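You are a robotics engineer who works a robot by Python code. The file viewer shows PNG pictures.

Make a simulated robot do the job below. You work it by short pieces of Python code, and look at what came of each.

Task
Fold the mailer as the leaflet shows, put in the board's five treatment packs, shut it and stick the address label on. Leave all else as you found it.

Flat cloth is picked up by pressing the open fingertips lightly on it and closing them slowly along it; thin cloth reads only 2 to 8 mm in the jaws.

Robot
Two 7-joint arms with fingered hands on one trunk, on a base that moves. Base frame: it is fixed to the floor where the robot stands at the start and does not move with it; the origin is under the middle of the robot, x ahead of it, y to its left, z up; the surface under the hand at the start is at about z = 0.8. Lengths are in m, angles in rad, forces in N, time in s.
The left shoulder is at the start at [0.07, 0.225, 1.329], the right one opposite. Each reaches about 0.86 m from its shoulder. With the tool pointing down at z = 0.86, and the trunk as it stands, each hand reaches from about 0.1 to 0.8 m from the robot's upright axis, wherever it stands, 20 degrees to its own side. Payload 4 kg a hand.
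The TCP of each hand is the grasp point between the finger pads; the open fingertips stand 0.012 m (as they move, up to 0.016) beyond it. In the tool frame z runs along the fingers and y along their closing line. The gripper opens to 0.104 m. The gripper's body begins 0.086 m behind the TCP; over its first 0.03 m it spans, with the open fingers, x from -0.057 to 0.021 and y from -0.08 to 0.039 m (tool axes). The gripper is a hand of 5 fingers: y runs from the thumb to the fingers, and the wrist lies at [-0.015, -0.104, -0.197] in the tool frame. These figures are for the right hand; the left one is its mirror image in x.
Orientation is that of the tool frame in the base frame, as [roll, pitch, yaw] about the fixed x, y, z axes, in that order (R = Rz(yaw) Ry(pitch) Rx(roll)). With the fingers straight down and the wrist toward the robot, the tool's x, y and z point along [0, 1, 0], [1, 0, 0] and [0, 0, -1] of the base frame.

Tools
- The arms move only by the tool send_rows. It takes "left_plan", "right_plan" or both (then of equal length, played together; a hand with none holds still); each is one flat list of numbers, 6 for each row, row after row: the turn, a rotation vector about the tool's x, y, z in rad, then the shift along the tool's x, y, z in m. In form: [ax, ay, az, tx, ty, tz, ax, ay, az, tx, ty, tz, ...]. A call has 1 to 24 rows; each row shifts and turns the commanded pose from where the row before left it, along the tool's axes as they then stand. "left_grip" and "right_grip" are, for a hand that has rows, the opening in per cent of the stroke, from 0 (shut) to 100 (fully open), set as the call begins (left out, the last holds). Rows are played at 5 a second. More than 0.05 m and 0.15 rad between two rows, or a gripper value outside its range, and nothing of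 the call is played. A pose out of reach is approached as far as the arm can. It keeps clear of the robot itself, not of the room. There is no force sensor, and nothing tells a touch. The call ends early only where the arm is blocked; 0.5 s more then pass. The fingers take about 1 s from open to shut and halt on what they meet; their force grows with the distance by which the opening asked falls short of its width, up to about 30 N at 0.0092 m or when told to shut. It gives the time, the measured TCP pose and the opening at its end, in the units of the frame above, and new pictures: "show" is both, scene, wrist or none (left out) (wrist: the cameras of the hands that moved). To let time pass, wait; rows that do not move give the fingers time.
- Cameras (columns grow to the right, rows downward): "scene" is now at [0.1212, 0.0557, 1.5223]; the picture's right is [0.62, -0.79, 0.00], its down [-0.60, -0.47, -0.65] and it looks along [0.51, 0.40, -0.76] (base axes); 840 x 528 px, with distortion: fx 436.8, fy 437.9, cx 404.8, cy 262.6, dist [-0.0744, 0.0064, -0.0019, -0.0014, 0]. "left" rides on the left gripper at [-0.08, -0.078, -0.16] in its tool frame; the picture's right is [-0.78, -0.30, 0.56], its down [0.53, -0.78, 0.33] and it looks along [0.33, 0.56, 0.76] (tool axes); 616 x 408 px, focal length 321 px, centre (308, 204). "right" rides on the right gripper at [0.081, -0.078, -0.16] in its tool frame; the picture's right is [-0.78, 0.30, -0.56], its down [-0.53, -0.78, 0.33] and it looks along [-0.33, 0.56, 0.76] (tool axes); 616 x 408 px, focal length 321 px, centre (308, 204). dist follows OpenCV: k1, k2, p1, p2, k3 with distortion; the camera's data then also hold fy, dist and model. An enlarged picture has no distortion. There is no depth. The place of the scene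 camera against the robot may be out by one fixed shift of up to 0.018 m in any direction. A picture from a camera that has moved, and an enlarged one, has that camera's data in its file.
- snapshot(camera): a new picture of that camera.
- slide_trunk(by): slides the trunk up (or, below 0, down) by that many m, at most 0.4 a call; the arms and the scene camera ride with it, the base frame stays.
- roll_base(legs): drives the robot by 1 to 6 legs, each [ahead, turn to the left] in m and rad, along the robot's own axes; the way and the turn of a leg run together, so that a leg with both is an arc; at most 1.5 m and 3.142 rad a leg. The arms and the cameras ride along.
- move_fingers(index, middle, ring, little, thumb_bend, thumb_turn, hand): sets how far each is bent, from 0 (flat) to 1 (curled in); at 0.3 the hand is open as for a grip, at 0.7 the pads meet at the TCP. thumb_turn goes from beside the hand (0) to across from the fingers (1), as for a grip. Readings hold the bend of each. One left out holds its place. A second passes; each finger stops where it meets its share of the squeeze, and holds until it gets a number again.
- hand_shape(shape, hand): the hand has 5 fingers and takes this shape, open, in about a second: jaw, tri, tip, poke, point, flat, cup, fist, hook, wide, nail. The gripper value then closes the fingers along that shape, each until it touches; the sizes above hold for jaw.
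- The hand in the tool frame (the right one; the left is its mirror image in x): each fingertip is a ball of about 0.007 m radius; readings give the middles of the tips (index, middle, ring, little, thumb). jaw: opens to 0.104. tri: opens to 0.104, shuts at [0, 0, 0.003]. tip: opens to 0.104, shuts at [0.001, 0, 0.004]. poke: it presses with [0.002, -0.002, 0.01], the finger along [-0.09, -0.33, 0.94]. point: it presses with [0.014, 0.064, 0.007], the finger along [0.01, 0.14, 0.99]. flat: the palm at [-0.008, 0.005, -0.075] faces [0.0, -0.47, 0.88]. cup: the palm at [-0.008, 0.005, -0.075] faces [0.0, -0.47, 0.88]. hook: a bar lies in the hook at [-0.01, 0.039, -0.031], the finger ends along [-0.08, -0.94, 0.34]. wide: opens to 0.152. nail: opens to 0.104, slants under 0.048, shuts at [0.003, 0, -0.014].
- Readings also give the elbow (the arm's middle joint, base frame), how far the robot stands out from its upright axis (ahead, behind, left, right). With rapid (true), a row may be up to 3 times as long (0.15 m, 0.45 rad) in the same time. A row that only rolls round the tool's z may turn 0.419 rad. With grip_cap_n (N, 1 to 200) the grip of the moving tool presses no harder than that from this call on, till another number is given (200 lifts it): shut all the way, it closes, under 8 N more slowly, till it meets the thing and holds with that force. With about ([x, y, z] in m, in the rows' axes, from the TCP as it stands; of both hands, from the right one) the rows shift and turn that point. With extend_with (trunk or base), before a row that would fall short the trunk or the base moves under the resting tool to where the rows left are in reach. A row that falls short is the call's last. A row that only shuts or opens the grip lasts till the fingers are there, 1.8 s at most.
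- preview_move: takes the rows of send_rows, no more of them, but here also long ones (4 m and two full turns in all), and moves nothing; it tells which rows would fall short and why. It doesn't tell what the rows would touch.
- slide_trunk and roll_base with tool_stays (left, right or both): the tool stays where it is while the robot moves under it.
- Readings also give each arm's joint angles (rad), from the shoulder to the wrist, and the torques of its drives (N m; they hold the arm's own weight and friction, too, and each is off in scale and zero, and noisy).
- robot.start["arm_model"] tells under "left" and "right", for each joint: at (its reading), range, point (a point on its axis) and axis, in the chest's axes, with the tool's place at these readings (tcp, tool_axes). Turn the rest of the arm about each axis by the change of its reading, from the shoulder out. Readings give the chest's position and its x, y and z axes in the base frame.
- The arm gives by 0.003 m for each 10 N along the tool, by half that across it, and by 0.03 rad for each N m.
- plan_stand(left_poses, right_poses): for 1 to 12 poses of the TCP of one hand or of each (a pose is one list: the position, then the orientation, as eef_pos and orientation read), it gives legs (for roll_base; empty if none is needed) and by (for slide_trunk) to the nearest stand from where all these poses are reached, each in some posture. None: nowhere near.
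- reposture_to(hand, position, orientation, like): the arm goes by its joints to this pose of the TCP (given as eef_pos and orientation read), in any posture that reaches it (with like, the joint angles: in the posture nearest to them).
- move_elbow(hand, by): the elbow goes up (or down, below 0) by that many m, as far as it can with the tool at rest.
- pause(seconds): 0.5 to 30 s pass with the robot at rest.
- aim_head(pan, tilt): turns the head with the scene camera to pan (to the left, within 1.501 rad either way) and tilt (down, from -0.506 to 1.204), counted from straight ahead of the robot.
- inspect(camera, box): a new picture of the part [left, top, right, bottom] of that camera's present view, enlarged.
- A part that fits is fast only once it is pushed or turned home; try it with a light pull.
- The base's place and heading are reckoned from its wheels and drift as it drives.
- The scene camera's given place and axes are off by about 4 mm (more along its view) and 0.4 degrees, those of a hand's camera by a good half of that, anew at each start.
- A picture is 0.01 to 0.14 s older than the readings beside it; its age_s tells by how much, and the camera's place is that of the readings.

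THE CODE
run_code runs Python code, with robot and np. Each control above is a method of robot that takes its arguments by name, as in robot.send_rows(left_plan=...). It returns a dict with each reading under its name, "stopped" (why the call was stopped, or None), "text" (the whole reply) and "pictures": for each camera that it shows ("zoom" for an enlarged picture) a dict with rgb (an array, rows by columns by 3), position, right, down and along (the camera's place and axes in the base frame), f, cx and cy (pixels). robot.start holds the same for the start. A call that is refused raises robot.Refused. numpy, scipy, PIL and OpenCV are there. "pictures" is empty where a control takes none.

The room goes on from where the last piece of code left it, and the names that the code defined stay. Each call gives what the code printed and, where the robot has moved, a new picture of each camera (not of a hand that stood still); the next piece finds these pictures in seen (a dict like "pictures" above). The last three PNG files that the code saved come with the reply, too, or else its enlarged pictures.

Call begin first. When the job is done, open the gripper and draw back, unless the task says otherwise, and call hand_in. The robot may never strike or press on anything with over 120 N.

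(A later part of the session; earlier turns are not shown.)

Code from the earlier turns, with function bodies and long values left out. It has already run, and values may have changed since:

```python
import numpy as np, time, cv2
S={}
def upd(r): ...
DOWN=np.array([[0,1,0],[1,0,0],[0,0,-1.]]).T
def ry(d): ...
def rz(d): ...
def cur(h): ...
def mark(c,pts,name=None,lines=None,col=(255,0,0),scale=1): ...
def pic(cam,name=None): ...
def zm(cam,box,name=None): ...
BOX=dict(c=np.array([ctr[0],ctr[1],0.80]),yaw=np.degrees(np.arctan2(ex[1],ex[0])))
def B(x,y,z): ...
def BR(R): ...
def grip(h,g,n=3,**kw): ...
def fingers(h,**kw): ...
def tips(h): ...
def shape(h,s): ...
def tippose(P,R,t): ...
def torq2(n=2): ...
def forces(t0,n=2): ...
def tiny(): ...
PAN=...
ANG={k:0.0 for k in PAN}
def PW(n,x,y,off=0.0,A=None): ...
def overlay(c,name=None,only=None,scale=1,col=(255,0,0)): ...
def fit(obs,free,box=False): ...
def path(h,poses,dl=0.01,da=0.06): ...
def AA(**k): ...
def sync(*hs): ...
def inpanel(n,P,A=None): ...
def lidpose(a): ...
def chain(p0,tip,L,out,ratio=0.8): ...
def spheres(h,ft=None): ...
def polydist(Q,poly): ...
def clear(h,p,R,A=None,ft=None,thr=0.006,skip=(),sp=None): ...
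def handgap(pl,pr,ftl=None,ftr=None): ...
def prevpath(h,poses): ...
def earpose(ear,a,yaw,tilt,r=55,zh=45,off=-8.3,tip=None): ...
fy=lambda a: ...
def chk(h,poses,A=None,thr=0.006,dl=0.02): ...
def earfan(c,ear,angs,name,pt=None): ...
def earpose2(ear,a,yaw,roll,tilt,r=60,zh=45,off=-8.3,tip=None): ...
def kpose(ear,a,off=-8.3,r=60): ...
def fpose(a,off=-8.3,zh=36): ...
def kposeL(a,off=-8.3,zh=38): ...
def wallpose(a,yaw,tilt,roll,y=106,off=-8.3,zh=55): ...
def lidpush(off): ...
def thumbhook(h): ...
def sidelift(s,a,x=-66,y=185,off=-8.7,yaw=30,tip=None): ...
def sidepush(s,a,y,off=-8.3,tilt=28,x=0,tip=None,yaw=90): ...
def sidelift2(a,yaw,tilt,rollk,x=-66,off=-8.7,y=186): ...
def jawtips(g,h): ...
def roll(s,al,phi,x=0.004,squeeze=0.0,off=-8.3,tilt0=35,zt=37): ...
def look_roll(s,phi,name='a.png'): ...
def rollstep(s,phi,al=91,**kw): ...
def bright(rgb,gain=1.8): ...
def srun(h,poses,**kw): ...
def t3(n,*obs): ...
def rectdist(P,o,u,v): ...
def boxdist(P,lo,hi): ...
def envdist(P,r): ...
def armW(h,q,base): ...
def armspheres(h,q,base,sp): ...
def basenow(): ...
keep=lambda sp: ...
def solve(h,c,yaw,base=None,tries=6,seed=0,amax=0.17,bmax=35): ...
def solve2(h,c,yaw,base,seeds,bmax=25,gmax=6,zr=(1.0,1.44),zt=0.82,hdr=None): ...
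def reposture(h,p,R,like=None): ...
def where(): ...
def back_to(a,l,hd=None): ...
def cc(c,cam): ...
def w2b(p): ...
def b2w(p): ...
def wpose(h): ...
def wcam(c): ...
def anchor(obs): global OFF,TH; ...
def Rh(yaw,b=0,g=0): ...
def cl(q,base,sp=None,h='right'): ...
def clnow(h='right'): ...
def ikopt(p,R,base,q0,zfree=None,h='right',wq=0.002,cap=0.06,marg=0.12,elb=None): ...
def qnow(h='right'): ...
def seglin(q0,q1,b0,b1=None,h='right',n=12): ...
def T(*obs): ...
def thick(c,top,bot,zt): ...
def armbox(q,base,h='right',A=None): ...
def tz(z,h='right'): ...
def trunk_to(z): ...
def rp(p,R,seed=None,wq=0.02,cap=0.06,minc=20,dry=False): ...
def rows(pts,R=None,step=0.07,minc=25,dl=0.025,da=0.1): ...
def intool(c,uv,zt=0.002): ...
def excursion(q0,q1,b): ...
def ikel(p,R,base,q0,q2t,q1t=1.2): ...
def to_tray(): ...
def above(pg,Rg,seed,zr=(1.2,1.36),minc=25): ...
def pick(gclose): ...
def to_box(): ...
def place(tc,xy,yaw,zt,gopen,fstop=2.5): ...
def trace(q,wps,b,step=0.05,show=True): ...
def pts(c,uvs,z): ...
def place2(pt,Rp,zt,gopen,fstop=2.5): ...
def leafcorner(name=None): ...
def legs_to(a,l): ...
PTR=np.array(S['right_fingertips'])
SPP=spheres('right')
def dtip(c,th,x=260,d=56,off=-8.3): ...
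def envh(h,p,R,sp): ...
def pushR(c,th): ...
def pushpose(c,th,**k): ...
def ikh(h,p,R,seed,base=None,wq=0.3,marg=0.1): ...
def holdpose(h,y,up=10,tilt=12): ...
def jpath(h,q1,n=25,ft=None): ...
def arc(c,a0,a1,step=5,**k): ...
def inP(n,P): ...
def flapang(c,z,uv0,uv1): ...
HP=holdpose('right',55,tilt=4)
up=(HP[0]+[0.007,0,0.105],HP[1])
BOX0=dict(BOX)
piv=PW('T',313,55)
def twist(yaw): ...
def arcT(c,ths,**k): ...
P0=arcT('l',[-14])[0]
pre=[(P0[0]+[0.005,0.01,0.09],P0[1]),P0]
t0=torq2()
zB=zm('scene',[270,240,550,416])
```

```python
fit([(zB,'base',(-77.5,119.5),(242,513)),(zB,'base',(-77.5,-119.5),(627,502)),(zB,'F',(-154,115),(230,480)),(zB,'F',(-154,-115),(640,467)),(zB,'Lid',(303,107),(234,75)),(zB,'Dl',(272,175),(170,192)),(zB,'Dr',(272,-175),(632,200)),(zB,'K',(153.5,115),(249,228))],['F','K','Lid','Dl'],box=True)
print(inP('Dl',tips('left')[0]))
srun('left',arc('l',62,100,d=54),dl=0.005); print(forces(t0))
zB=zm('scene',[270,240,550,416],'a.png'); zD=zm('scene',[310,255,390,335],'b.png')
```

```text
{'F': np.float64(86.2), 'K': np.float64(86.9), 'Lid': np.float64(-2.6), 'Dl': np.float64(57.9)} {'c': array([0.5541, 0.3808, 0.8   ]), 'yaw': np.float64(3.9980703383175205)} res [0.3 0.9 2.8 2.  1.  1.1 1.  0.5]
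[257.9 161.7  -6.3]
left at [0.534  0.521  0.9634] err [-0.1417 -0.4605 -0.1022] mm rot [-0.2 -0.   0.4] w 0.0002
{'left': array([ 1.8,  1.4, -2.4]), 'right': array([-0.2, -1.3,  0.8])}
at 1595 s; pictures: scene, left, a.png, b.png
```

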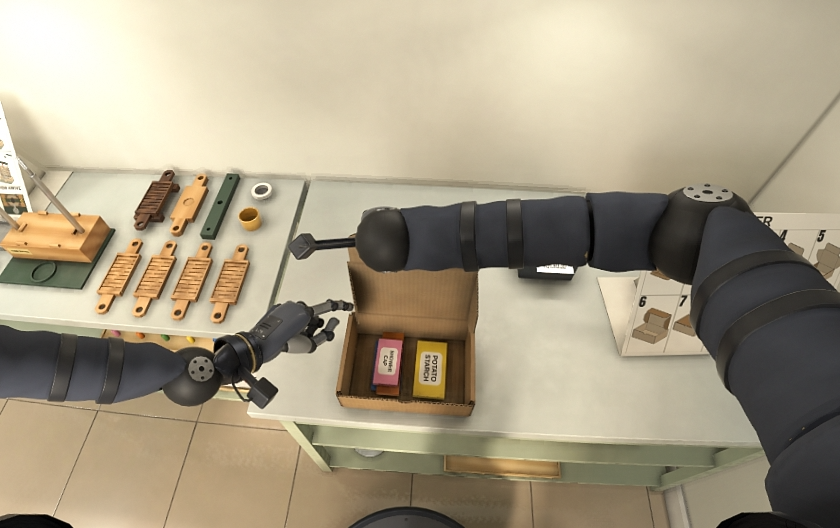

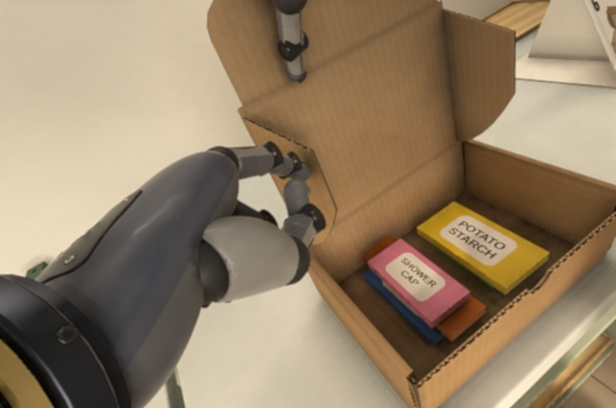

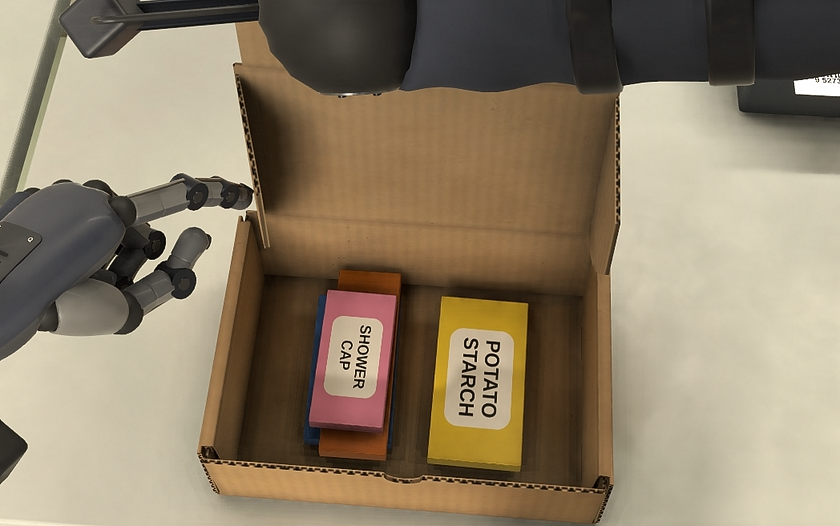

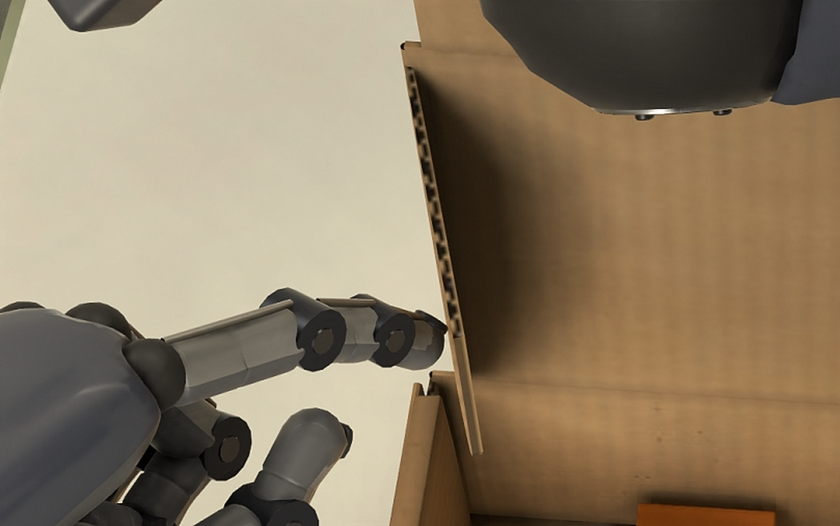

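```python
BOXP=dict(BOX); ANGP=dict(ANG)
fit([(zB,'base',(-77.5,119.5),(215,492)),(zB,'base',(-77.5,-119.5),(599,524)),(zB,'F',(-154,115),(201,459)),(zB,'F',(-154,-115),(609,491)),(zD,'Lid',(303,107),(403,45)),(zD,'Dl',(272,175),(457,336)),(zD,'Dl',(219,175),(477,453)),(zB,'Dr',(272,-175),(618,228)),(zB,'K',(153.5,115),(247,212))],['F','K','Lid','Dl'],box=True)
print(flapang('l',zD,(411,68),(457,336))); tiny()
```

```text
{'F': np.float64(85.8), 'K': np.float64(86.8), 'Lid': np.float64(-0.6), 'Dl': np.float64(107.3)} {'c': array([0.5532, 0.3913, 0.8   ]), 'yaw': np.float64(-2.061247109567871)} res [0.3 1.1 1.7 2.3 1.6 0.7 0.2 1.4 0.2]
(107.0, np.float64(66.8))
at 1595 s; pictures: t.png
```

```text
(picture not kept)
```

```python
upd(robot.pause(seconds=15))
p,R=cur('left'); srun('left',[(p+[0.005,0.04,0.0],R)],dl=0.005); upd(robot.pause(seconds=3))
zB=zm('scene',[270,240,550,416],'a.png'); zD=zm('scene',[310,255,390,335],'b.png')
```

```text
left at [0.5384 0.5615 0.9627] err [-0.7352  0.0467 -0.8022] mm rot [-0.1 -0.   0.3] w 0.0961
at 1615 s; pictures: scene, left, a.png, b.png
```

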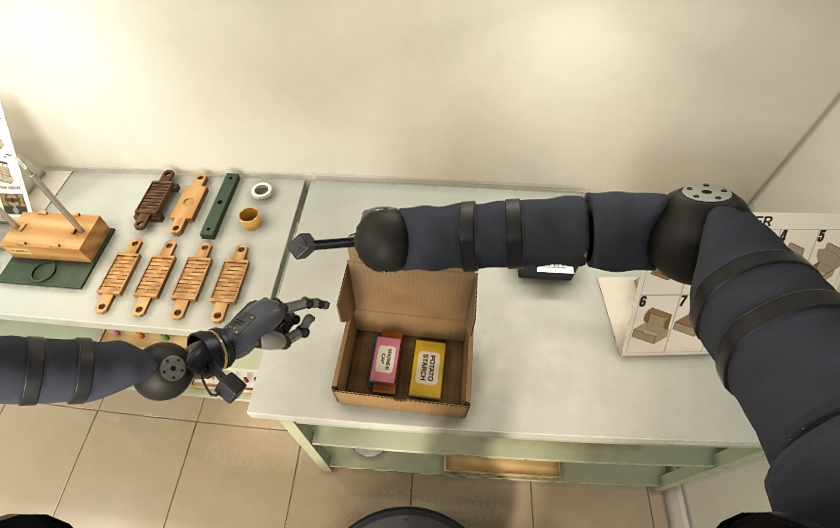

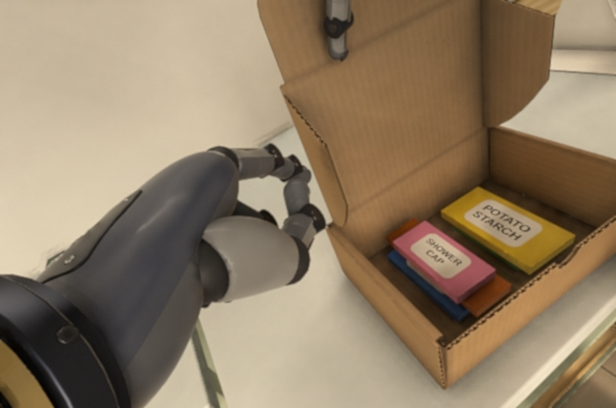

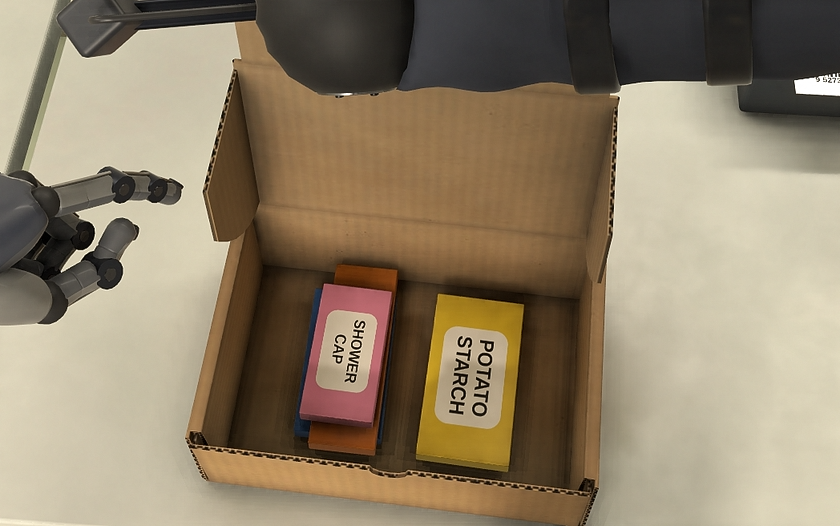

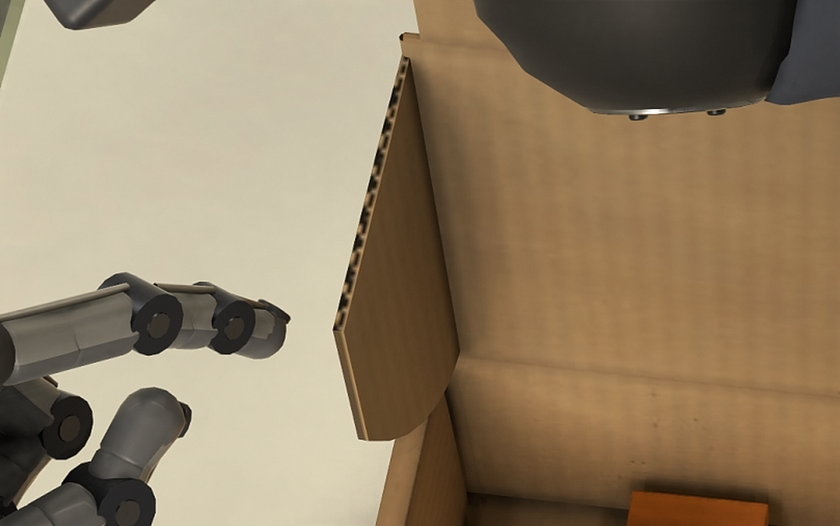

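```python
fit([(zB,'base',(-77.5,119.5),(206,480)),(zB,'F',(-154,115),(190,446)),(zB,'F',(-154,-115),(594,496)),(zD,'Lid',(303,107),(401,37)),(zB,'Lid',(303,-107),(619,96)),(zD,'Dl',(272,175),(338,331)),(zD,'Dl',(219,175),(363,440)),(zB,'Dr',(272,-175),(610,237))],['F','K','Lid','Dl','Dr'],box=True)
print(flapang('l',zD,(406,58),(338,331)))
p,R=cur('left'); srun('left',[(p+[-0.01,0.04,0.03],R)],dl=0.02)
p,R=cur('right'); c0=B(-0.03,0,0); Q=rz(8)
srun('right',[(c0+Q@(p-c0)+[0.012,0,0],Q@R)],dl=0.003,da=0.015)
grip('right',36,5)
p,R=cur('right'); srun('right',[(p+[0.007,0,0.11],R),(np.array([0.66,0.25,1.16]),Rh(30))],dl=0.02,da=0.1)
zB=zm('scene',[270,230,560,420],'a.png')
```

```text
{'F': np.float64(85.1), 'K': np.float64(86.4), 'Lid': np.float64(1.5), 'Dl': np.float64(84.7), 'Dr': np.float64(89.1)} {'c': array([0.5558, 0.3957, 0.8   ]), 'yaw': np.float64(-4.295088650012399)} res [0.8 1.7 1.6 1.2 1.4 0.2 0.2 1.3]
(85.1, np.float64(67.7))
left at [0.5282 0.6016 0.9939] err [-0.9929  0.1433  0.3978] mm rot [-0.1 -0.   0.3] w 0.0961
right at [0.6519 0.4597 1.0405] err [ 0.3441 -0.8975  0.2789] mm rot [ 0.2  0.  -0.3] w 0.0001
right at [0.6606 0.2509 1.1594] err [ 0.5516  0.8714 -0.6   ] mm rot [ 0.5 -0.1 -0. ] w 0.0367
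at 1625 s; pictures: scene, right, left, a.png
```

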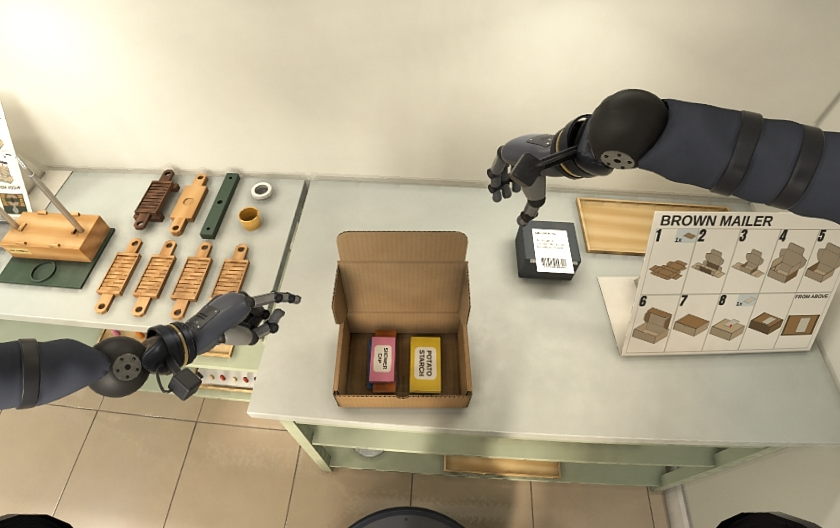

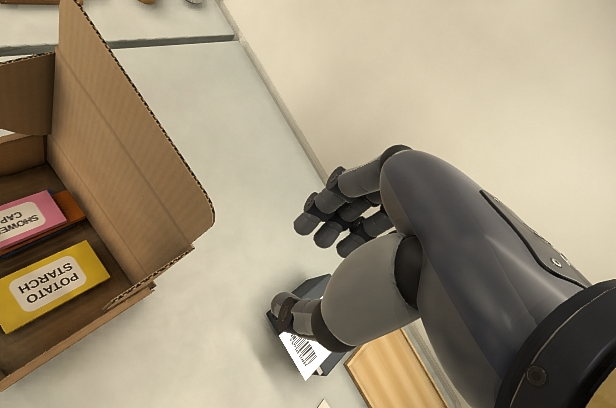

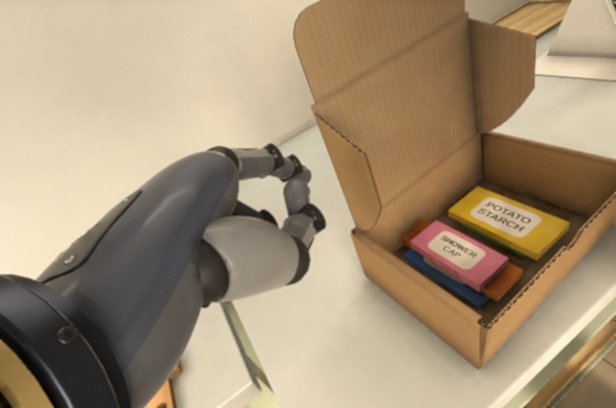

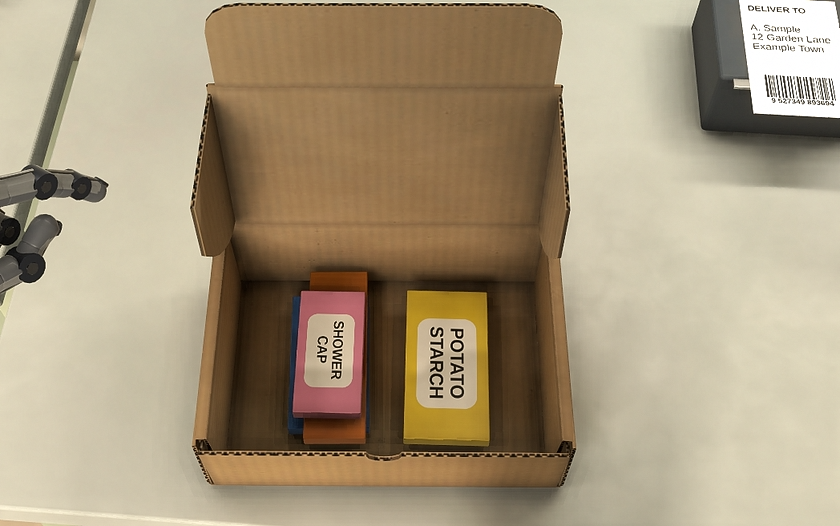

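```python
fit([(zB,'base',(-77.5,119.5),(211,485)),(zB,'base',(-77.5,-119.5),(561,486)),(zB,'F',(-154,115),(196,453)),(zB,'F',(-154,-115),(574,451)),(zB,'Lid',(303,107),(207,85)),(zB,'Lid',(303,-107),(562,86)),(zB,'Dl',(272,175),(192,207)),(zB,'Dr',(272,-175),(569,207)),(zB,'K',(153.5,107),(235,223)),(zB,'T',(375,0),(384,4))],['F','K','Lid','Dl','Dr','T'],box=True)
shape('right','point')
PTL=np.array(S['left_fingertips']); SPL=spheres('left')
A1=AA(Lid=12)
def suppose(A,y=8,below=36,yaw=-10,tilt=22,back=0):
    R=BR(rz(yaw)@ry(-(90-tilt))@DOWN); return tippose(PW('Lid',303-below,y,8.3+back,A),R,PTL[0])
def tuckR(th): return BR(Rh(55,18-10*np.clip(th/95,0,1),-8))
def tuckpose(th,A,y=-8,d=57):
    A=dict(A); A['T']=th; return tippose(PW('T',303+d,y,-8.3,A),tuckR(th),PTR[0])
SP_=suppose(A1)
for th in (0,45,95,105):
    A=AA(Lid=12,T=th); tp_=tuckpose(th,A1)
    print(th,clear('left',*SP_,A=A,thr=0.012,sp=SPL),'|',clear('right',*tp_,A=A,thr=0.008,sp=SPP),handgap(SP_,tp_,PTL,PTR))
pre=[(np.array([0.47,0.56,1.0]),BR(rz(-25)@ry(-50)@DOWN)),suppose(A1,back=70),SP_]
print(chk('left',pre)); print(SP_[0],ikh('left',*SP_,qnow('left')),qnow('left'))
```

```text
{'F': np.float64(86.7), 'K': np.float64(86.2), 'Lid': np.float64(-0.6), 'Dl': np.float64(84.8), 'Dr': np.float64(88.5), 'T': np.float64(1.2)} {'c': array([0.5604, 0.4011, 0.8   ]), 'yaw': np.float64(2.3945733944478667)} res [0.8 1.5 2.7 2.5 0.6 0.6 0.  0.3 0.4 0.5]
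0 {'Lid:idxT': 0, 'Lid:idx3': 5} | {'T:mid2': -4, 'T:mid1': -2, 'T:idxT': 0, 'T:mid3': 1, 'T:idx3': 2, 'T:thT': 3, 'T:ring2': 4, 'T:idx2': 6, 'T:th3': 7, 'T:ring1': 8} (75, 'idx2', 'idxT')
45 {'Lid:idxT': 0, 'Lid:idx3': 5} | {'T:idxT': 0, 'T:idx3': 6} (54, 'idx1', 'idxT')
95 {'Lid:idxT': 0, 'T:idx1': 4, 'Lid:idx3': 5, 'T:idx2': 5, 'T:mid1': 12} | {'T:idxT': 0, 'T:idx3': 6} (18, 'idx1', 'idxT')
105 {'T:idx1': -6, 'T:idx2': -3, 'Lid:idxT': 0, 'Lid:idx3': 5, 'T:mid1': 6, 'T:ring1': 6, 'T:palm': 7, 'T:idx3': 11} | {'T:idxT': 0, 'T:idx3': 6} (13, 'idx1', 'idxT')
clear left {} | every row is in reach
99
[0.5958 0.4271 0.9306] (array([ 0.2989,  0.2659, -1.4215,  1.0916,  1.4027,  1.2888, -0.7505]), 1.0978436224129663e-05, array([0.2638, 0.6776, 1.1101])) [ 1.054  1.192 -1.995  1.916  1.848  0.298 -0.326]
at 1627 s; pictures: scene, right
```

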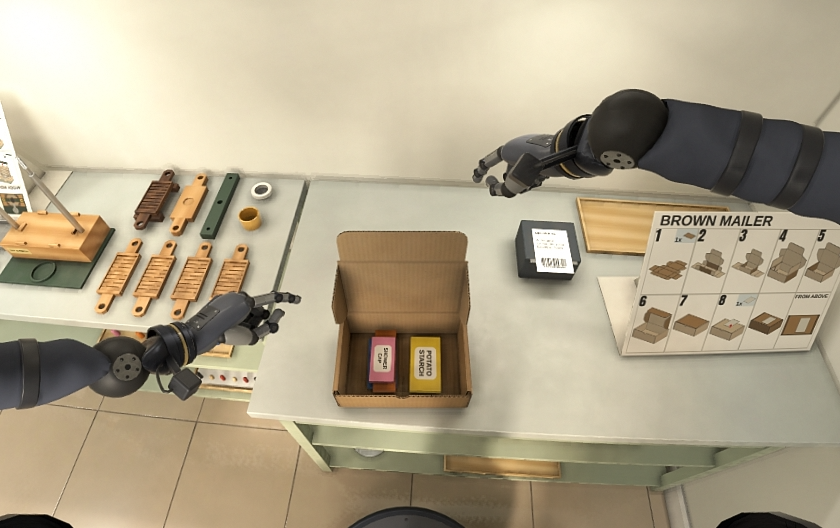

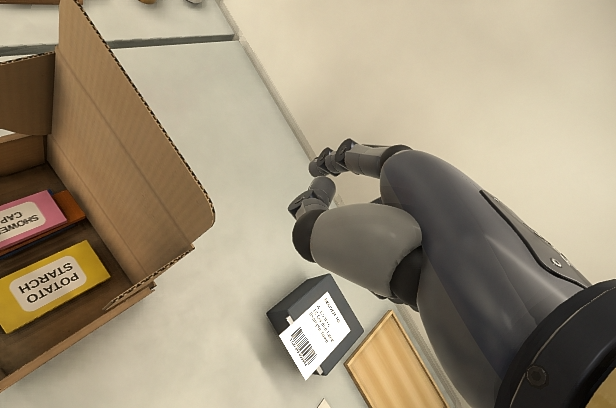

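```python
def tuckR(th): return BR(Rh(85-30*np.clip(th/60,0,1),18-10*np.clip(th/95,0,1),-8))
SP_=suppose(A1,below=42,tilt=16)
for th in (0,20,45,95,105):
    A=AA(Lid=12,T=th); tp_=tuckpose(th,A1)
    print(th,clear('left',*SP_,A=A,thr=0.012,sp=SPL),'|',clear('right',*tp_,A=A,thr=0.008,sp=SPP),handgap(SP_,tp_,PTL,PTR))
preL=[(np.array([0.47,0.56,1.0]),BR(rz(-25)@ry(-50)@DOWN)),suppose(A1,below=42,tilt=16,back=70),SP_]
T0=tuckpose(-14,ANG); preR=[(T0[0]+[0.0,-0.01,0.07],T0[1]),T0]
ml=chk('left',preL); mr=chk('right',preR)
assert ml>8 and mr>3
srun('left',preL,dl=0.02,da=0.1); srun('right',preR,dl=0.02,da=0.1); print(clnow(),qnow('left'))
```

```text
0 {'F:cuff': -9, 'Lid:idxT': 0, 'Lid:idx3': 5, 'F:palm': 12} | {'T:th2': -4, 'T:th3': -3, 'T:idxT': 0, 'T:idx3': 3, 'T:thT': 6, 'T:idx2': 7} (82, 'idx2', 'idxT')
20 {'F:cuff': -9, 'Lid:idxT': 0, 'Lid:idx3': 5, 'F:palm': 12} | {'T:idxT': 0, 'T:th2': 2, 'T:th3': 3, 'T:idx3': 5, 'T:thT': 7} (77, 'idx2', 'idxT')
45 {'F:cuff': -9, 'Lid:idxT': 0, 'Lid:idx3': 5, 'F:palm': 12} | {'T:idxT': 0, 'T:idx3': 6} (63, 'idx1', 'idxT')
95 {'F:cuff': -9, 'Lid:idxT': 0, 'Lid:idx3': 5, 'F:palm': 12} | {'T:idxT': 0, 'T:idx3': 6} (25, 'idx1', 'idxT')
105 {'F:cuff': -9, 'Lid:idxT': 0, 'T:idx1': 5, 'Lid:idx3': 5, 'T:idx2': 6, 'F:palm': 12} | {'T:idxT': 0, 'T:idx3': 6} (18, 'idx1', 'idxT')
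clear left {'F:cuff': -9} | every row is in reach
clear right {'T:th2': 3, 'T:th3': 4} | every row is in reach
Traceback (most recent call last):
  File "code199", line 10, in <module>
    assert ml>8 and mr>3
           ^^^^^^^^^^^^^
AssertionError
at 1627 s; pictures: scene
```

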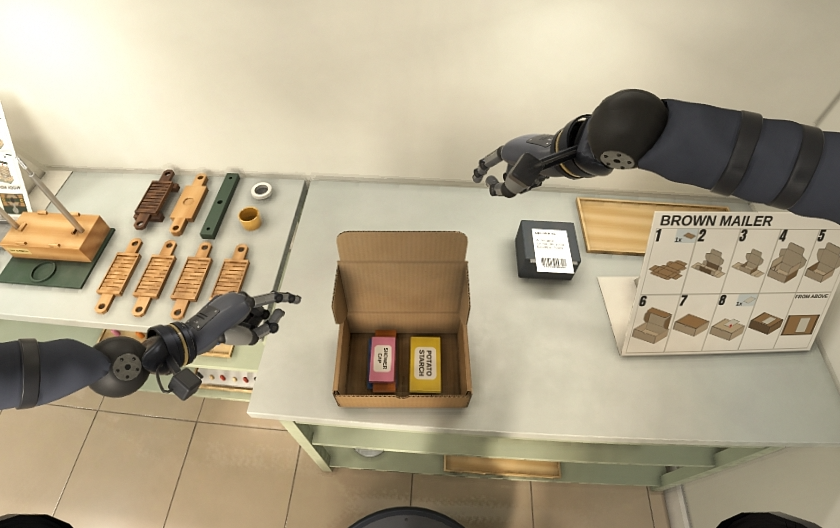

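```python
for tilt,below in ((21,42),(23,42),(25,44)):
    SP_=suppose(A1,below=below,tilt=tilt); print(tilt,below,clear('left',*SP_,A=AA(Lid=12,T=95),thr=0.02,sp=SPL))
for yaw in (70,90,105):
  for be in (25,35):
    R=BR(Rh(yaw,be,-8)); out=[]
    for A in (AA(Lid=0,T=0),AA(Lid=12,T=0),AA(Lid=12,T=25)):
        p,_=tippose(PW('T',362,-8,-8.3,A),R,PTR[0]); out.append({k:v for k,v in clear('right',p,R,A=A,thr=0.008,sp=SPP).items() if 'idx' not in k})
    print(yaw,be,out,(p+R@[-0.015,-0.104,-0.197]).round(2))
```

```text
21 42 {'Lid:idxT': 0, 'Lid:idx3': 5, 'F:cuff': 6, 'T:idx1': 11, 'T:idx2': 12, 'Lid:idx2': 13, 'T:mid1': 18}
23 42 {'Lid:idxT': 0, 'Lid:idx3': 5, 'T:idx1': 10, 'T:idx2': 11, 'F:cuff': 12, 'Lid:idx2': 12, 'T:mid1': 15, 'T:ring1': 17, 'T:palm': 18}
25 44 {'Lid:idxT': 0, 'Lid:idx3': 5, 'T:idx1': 11, 'T:idx2': 12, 'Lid:idx2': 12, 'T:mid1': 14, 'T:ring1': 16, 'F:cuff': 17, 'T:palm': 17}
70 25 [{'T:th3': 0, 'T:thT': 0, 'T:th2': 5, 'T:mid2': 6, 'T:mid3': 7}, {'T:th3': 0, 'T:thT': 2, 'T:th2': 4}, {'T:th3': 6, 'T:th2': 6}] [0.63 0.18 1.22]
70 35 [{'T:th3': -2, 'T:thT': 0, 'T:th2': 2, 'T:th1': 7, 'T:mid2': 8}, {'T:th3': -1, 'T:th2': 2, 'T:thT': 3, 'T:th1': 8}, {'T:th2': 5, 'T:th3': 6}] [0.65 0.17 1.2 ]
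90 25 [{'T:th2': -1, 'T:th3': 0, 'T:thT': 8}, {'T:th2': 2, 'T:th3': 3}, {}] [0.7  0.21 1.22]
90 35 [{'T:th2': 1, 'T:th3': 2}, {'T:th2': 4, 'T:th3': 5}, {}] [0.73 0.21 1.2 ]
105 25 [{}, {}, {}] [0.75 0.24 1.22]
105 35 [{}, {}, {}] [0.77 0.25 1.2 ]
at 1627 s; pictures: none, as the robot has not moved
```

```python
def tuckR(th): return BR(Rh(105-40*np.clip((th-15)/60,0,1),24-16*np.clip(th/95,0,1),-8))
SP_=suppose(A1,below=43,tilt=24)
for th in (0,20,45,70,95):
    A=AA(Lid=12,T=th); tp_=tuckpose(th,A1)
    print(th,clear('right',*tp_,A=A,thr=0.008,sp=SPP),handgap(SP_,tp_,PTL,PTR))
preL=[(np.array([0.47,0.56,1.0]),BR(rz(-25)@ry(-50)@DOWN)),suppose(A1,below=43,tilt=24,back=70),SP_]
T0=tuckpose(-14,ANG); preR=[(T0[0]+[0.0,-0.01,0.07],T0[1]),T0]
ml=chk('left',preL); mr=chk('right',preR)
assert ml>8 and mr>3
srun('left',preL,dl=0.02,da=0.1); srun('right',preR,dl=0.02,da=0.1); print(clnow(),qnow('left'))
```

```text
0 {'T:idxT': 0, 'T:idx3': 4} (81, 'idx2', 'idxT')
20 {'T:idxT': 0, 'T:idx3': 5} (74, 'idx1', 'idxT')
45 {'T:idxT': 0, 'T:idx3': 6} (59, 'idx1', 'idxT')
70 {'T:idxT': 0, 'T:idx3': 7} (41, 'idx1', 'idxT')
95 {'T:idxT': 0, 'T:idx3': 6} (22, 'idx1', 'idxT')
clear left {} | every row is in reach
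clear right {} | right hand would fall short: row 1, 2 (row 1: the arm is stretched; short by 0.006 m and 0.07 rad; no clear posture reaches the last pose from here; it does with the base 0.1 m ahead and 0.0 to the left; it does with the tool turned by [0.297, -0.436, -0.07] rad about the base axes; with extend_with the robot looks for a place from which the rows are in reach)
left at [0.5949 0.426  0.9248] err [ 0.1096 -1.4688  0.2906] mm rot [-0.2 -0.   0.2] w 0.0961
Traceback (most recent call last):
  File "code201", line 11, in <module>
    srun('left',preL,dl=0.02,da=0.1); srun('right',preR,dl=0.02,da=0.1); print(clnow(),qnow('left'))
                                      ~~~~^^^^^^^^^^^^^^^^^^^^^^^^^^^^^
  File "code97", line 4, in srun
    if not t.startswith('every'): raise RuntimeError(t)
                                  ^^^^^^^^^^^^^^^^^^^^^
RuntimeError: right hand would fall short: row 1, 2 (row 1: the arm is stretched; short by 0.006 m and 0.07 rad; no clear posture reaches the last pose from here; it does with the base 0.1 m ahead and 0.0 to the left; it does with the tool turned by [0.297, -0.436, -0.07] rad about the base axes; with extend_with the robot looks for a place from which the rows are in reach)
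at 1631 s; pictures: scene, left
```

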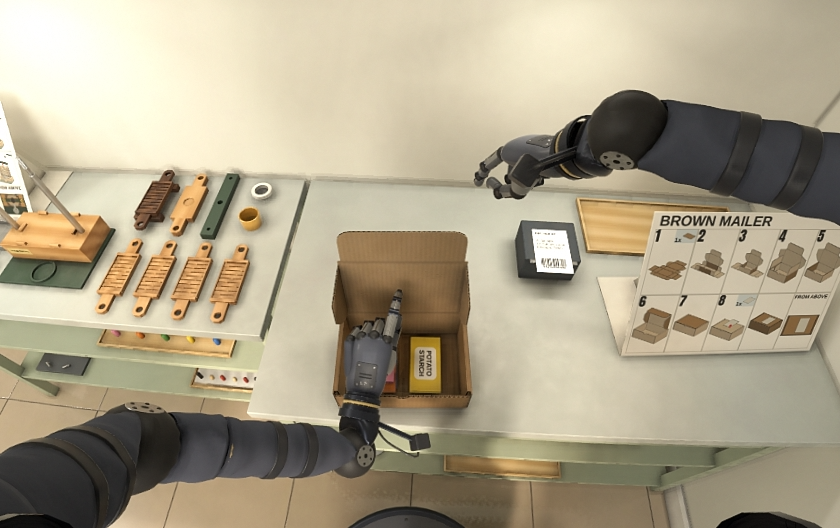

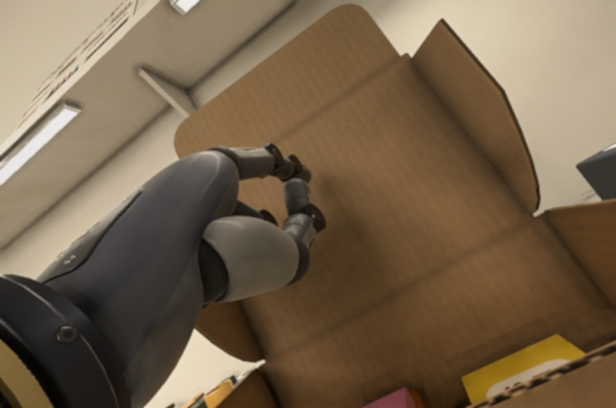

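```python
shape('right','jaw'); grip('right',100,4); fingers('right',thumb_turn=0.0,thumb_bend=0.1); upd(robot.pause(seconds=1.5))
FTR=np.array(S['right_fingertips']); print(FTR); SPR=spheres('right')
def tuckR(th): return BR(Rh(3+22*np.clip((th-30)/60,0,1),0,0))
def tuckpose(th,A,y=-8,d=55):
    A=dict(A); A['T']=th; return tippose(PW('T',303+d,y,-8.3,A),tuckR(th),(FTR[0]+FTR[1])/2)
for th in (0,20,45,70,95):
    A=AA(Lid=12,T=th); tp_=tuckpose(th,A1)
    print(th,clear('right',*tp_,A=A,thr=0.008,sp=SPR),handgap(SP_,tp_,PTL,FTR))
T0=tuckpose(-16,ANG); preR=[(T0[0]+[0.0,-0.01,0.06],T0[1]),T0]
mr=chk('right',preR); print(prevpath('right',path('right',preR+[tuckpose(t,A1) for t in range(0,96,10)])))
```

```text
[[ 0.0062  0.0582  0.0024]
 [-0.0107  0.059   0.0036]
 [-0.0281  0.0594  0.0003]
 [-0.0417  0.0549 -0.0174]
 [ 0.1006 -0.0552 -0.0637]]
0 {'T:idxT': 0, 'T:idx3': 1, 'T:midT': 1, 'T:litT': 2, 'T:ringT': 3, 'T:idx2': 3, 'T:mid3': 4, 'T:ring3': 4, 'T:lit3': 6, 'T:ring2': 7} (78, 'idx2', 'idxT')
20 {'T:idxT': 0, 'T:midT': 1, 'T:idx3': 3, 'T:ringT': 3, 'T:mid3': 6, 'T:ring3': 7} (71, 'idx1', 'idxT')
45 {'T:idxT': 0, 'T:midT': 1, 'T:idx3': 5, 'T:ringT': 5, 'T:mid3': 7} (56, 'idx1', 'idxT')
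70 {'T:idxT': 0, 'T:midT': 0, 'T:ringT': 5, 'T:mid3': 6, 'T:idx3': 7} (39, 'idx1', 'idxT')
95 {'T:midT': -1, 'T:ringT': 0, 'T:idxT': 2, 'T:mid3': 4, 'T:ring3': 6, 'T:idx3': 8} (19, 'idx1', 'idxT')
clear right {} | every row is in reach
every row is in reach
at 1636 s; pictures: scene, right
```

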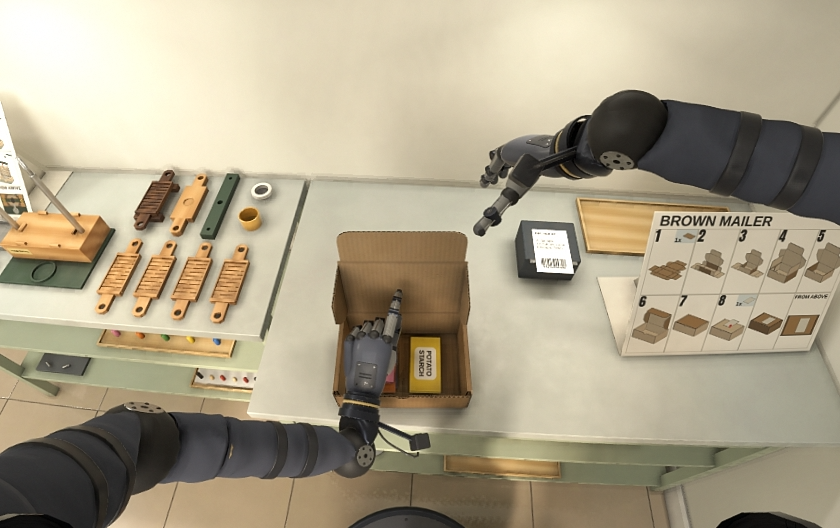

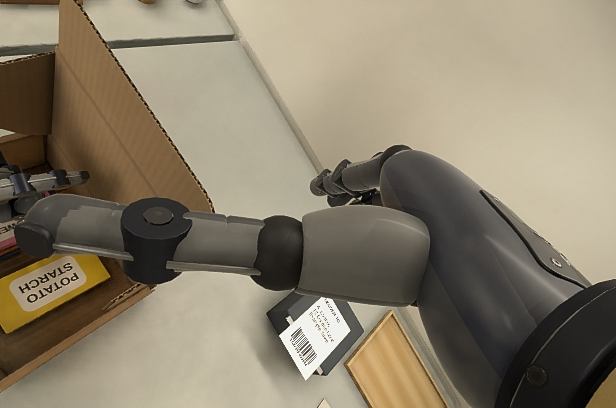

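```python
srun('right',preR,dl=0.02,da=0.1)
t0=torq2()
seq=[tuckpose(0,ANG),tuckpose(6,AA(Lid=6)),tuckpose(12,A1)]+[tuckpose(t,A1) for t in range(18,61,6)]
srun('right',seq,dl=0.006); print(forces(t0))
c=pic('left'); overlay(c,'a.png',only=['F']); 
lines=[[PW(n,*v,A=AA(Lid=12,T=60)) for v in PAN[n][3]+PAN[n][3][:1]] for n in ['Lid','T','Dr','F']]
mark(c,None,'a.png',lines,scale=1.4); zB=zm('scene',[270,230,560,420]); mark(zB,None,'b.png',lines);
```

```text
right at [0.6225 0.3944 1.0791] err [ 0.5332 -0.4923  0.5351] mm rot [ 0.2  0.2 -0. ] w 0.1541
right at [0.5177 0.3791 1.059 ] err [ 1.7263 -0.1732  2.1197] mm rot [ 0.3 -0.5 -0. ] w 0.1542
{'left': array([-2.9, -1.2, -1.8]), 'right': array([4.3, 1.1, 4.5])}
at 1647 s; pictures: scene, right, a.png, b.png
```

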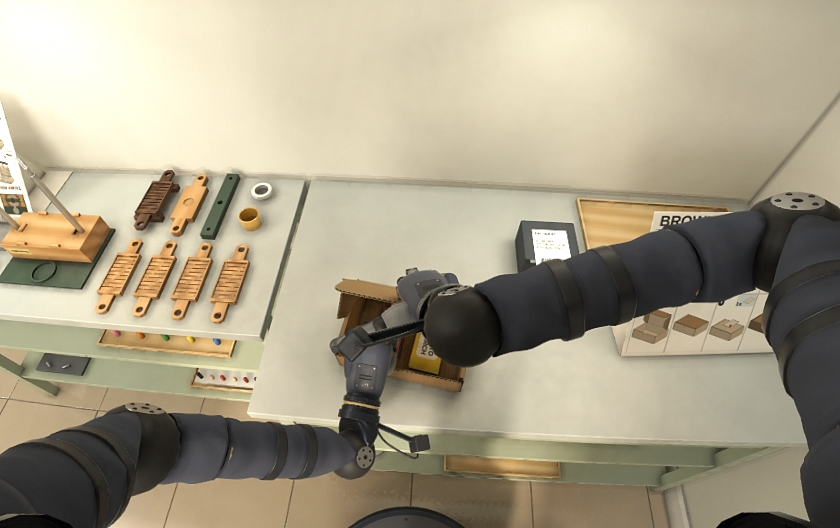

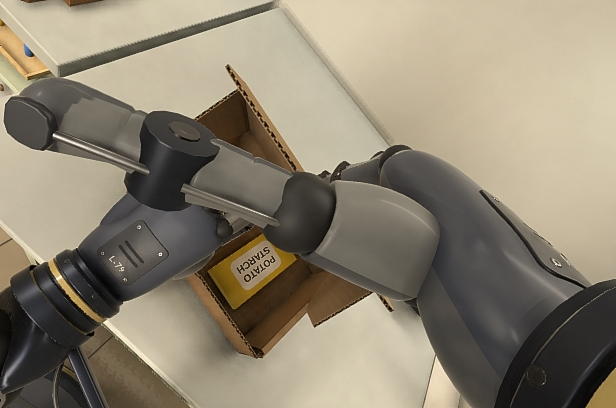

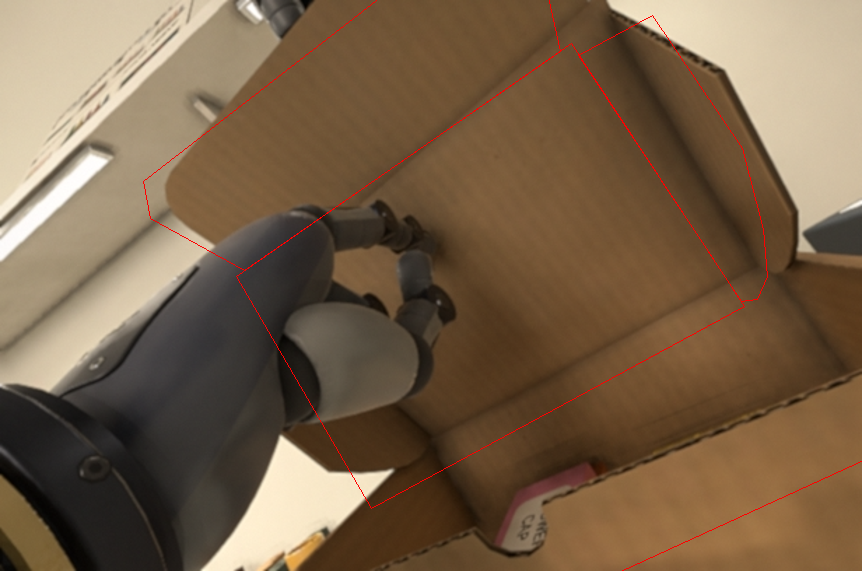

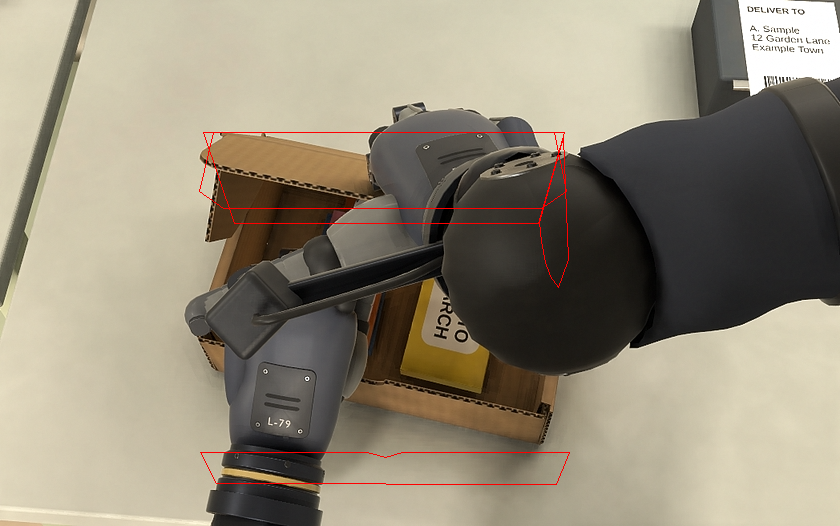

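```python
zB=zm('scene',[310,255,510,405],'a.png'); lB=pic('left'); mark(lB,None,'b.png',scale=1.5); rB=zm('right',[150,50,420,370],'c.png')
```

```text
at 1647 s; pictures: a.png, b.png, c.png
```

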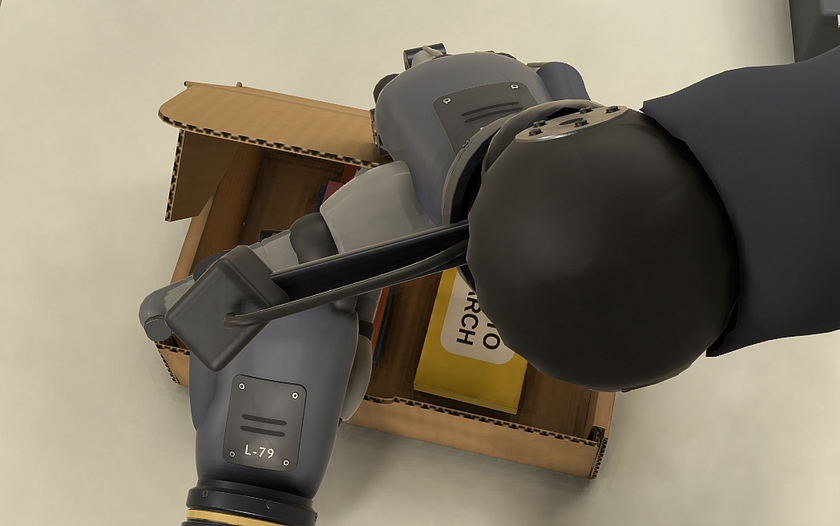

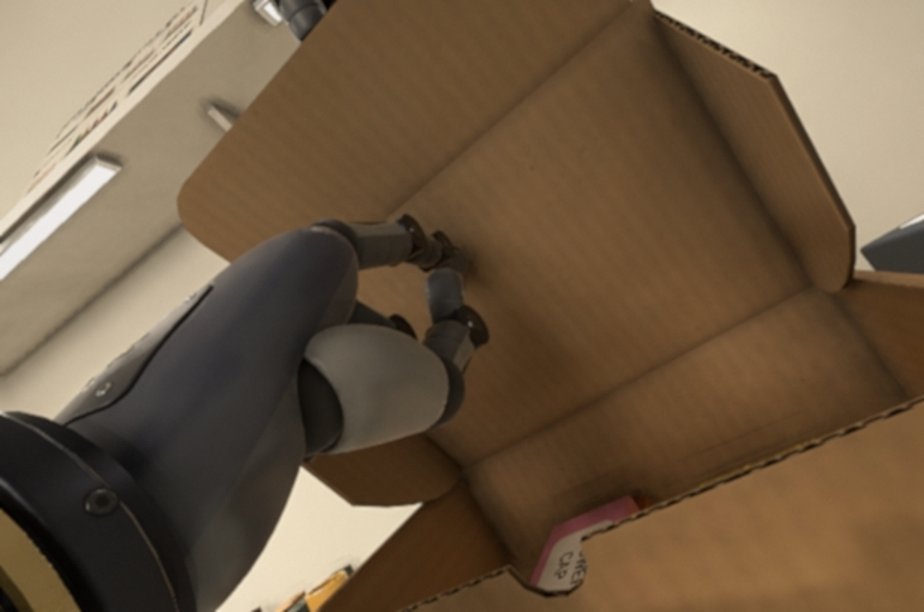

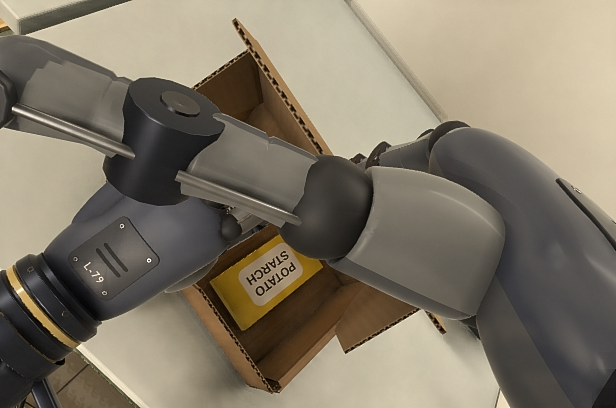

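```python
def s15(u,v): return ((u+.5)/1.5-.5,(v+.5)/1.5-.5)
ANG['Lid']=20; ANG['T']=40
fit([(zB,'base',(-77.5,-119.5),(591,478)),(zB,'F',(-154,-115),(602,443)),(zB,'F',(-154,115),(158,344)),(zB,'base',(-77.5,119.5),(178,383)),(zB,'Lid',(303,107),(186,83)),(zB,'Dl',(272,175),(167,219)),(zB,'T',(371,97),(163,119)),
     (lB,'Dr',(272,-175),s15(775,77)),(lB,'Dr',(219,-175),s15(853,224)),(lB,'K',(153.5,-107),s15(812,287)),(lB,'K',(153.5,107),s15(462,467)),(lB,'T',(371,97),s15(181,190)),(rB,'Dr',(272,-175),(346,351)),(rB,'T',(371,97),(236,23))],['F','K','Lid','T'],box=True)
print(inP('Lid',tips('left')[0]),[inP('T',t) for t in tips('right')[:3]])
overlay(lB,'a.png',only=['Lid','T','Dr','Dl','F'],scale=1.4);
```

```text
{'F': np.float64(84.0), 'K': np.float64(97.3), 'Lid': np.float64(20.9), 'T': np.float64(16.3)} {'c': array([0.6122, 0.3945, 0.8   ]), 'yaw': np.float64(-10.219390799026247)} res [ 3.4  1.3  1.4  3.9  2.4  1.1  2.5  1.7  5.1 11.4 13.9 12.7  1.6  3.4]
[275.5  16.1  10.2] [array([363.1,   0.2,  -5.7]), array([355.6, -15.8,  -9.3]), array([352.7, -30. , -18.1])]
at 1647 s; pictures: a.png
```

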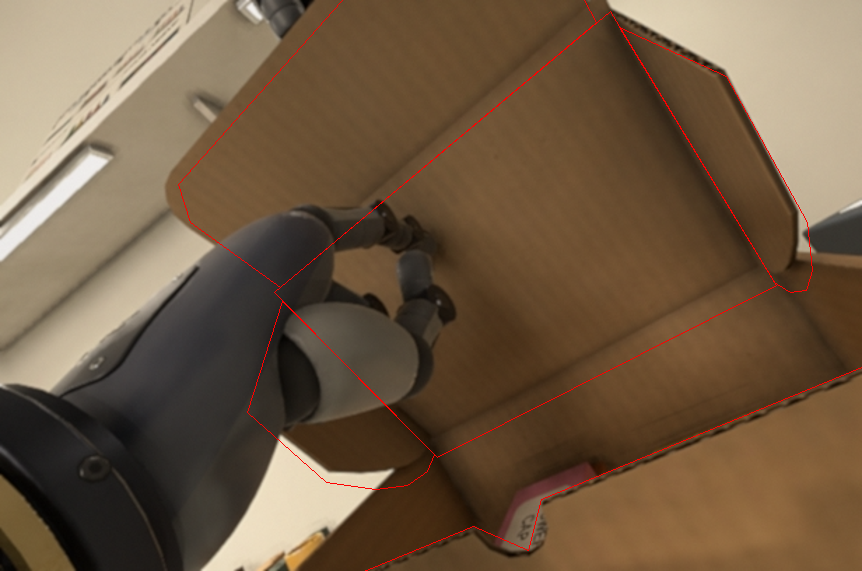

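```python
p,R=cur('right')
srun('right',[(p+[0.025,0,0.018],R),(p+[0.06,0,0.034],R),(p+[0.11,0,0.045],R),(p+[0.16,0,0.05],R)],dl=0.005)
p,R=cur('right'); srun('right',[(p+[0,0,0.05],R),(np.array([0.66,0.22,1.16]),Rh(25))],dl=0.02)
p,R=cur('left'); srun('left',[(p+[-0.02,0,0.02],R),(p+[-0.06,0.13,0.08],rz(-10)@R)],dl=0.015)
zB=zm('scene',[270,200,560,400],'a.png')
```

```text
right at [0.6771 0.378  1.1074] err [ 1.1629 -1.2562  0.5197] mm rot [ 0.2  0.  -0.1] w 0.1539
right at [0.6598 0.2206 1.16  ] err [-0.2402  0.6493 -0.    ] mm rot [ 0.2 -0.1 -0.2] w 0.1542
left at [0.5352 0.5565 1.0051] err [ 0.3903 -0.9387  0.5906] mm rot [-0.4 -0.   0.6] w 0.096
at 1661 s; pictures: scene, right, left, a.png
```

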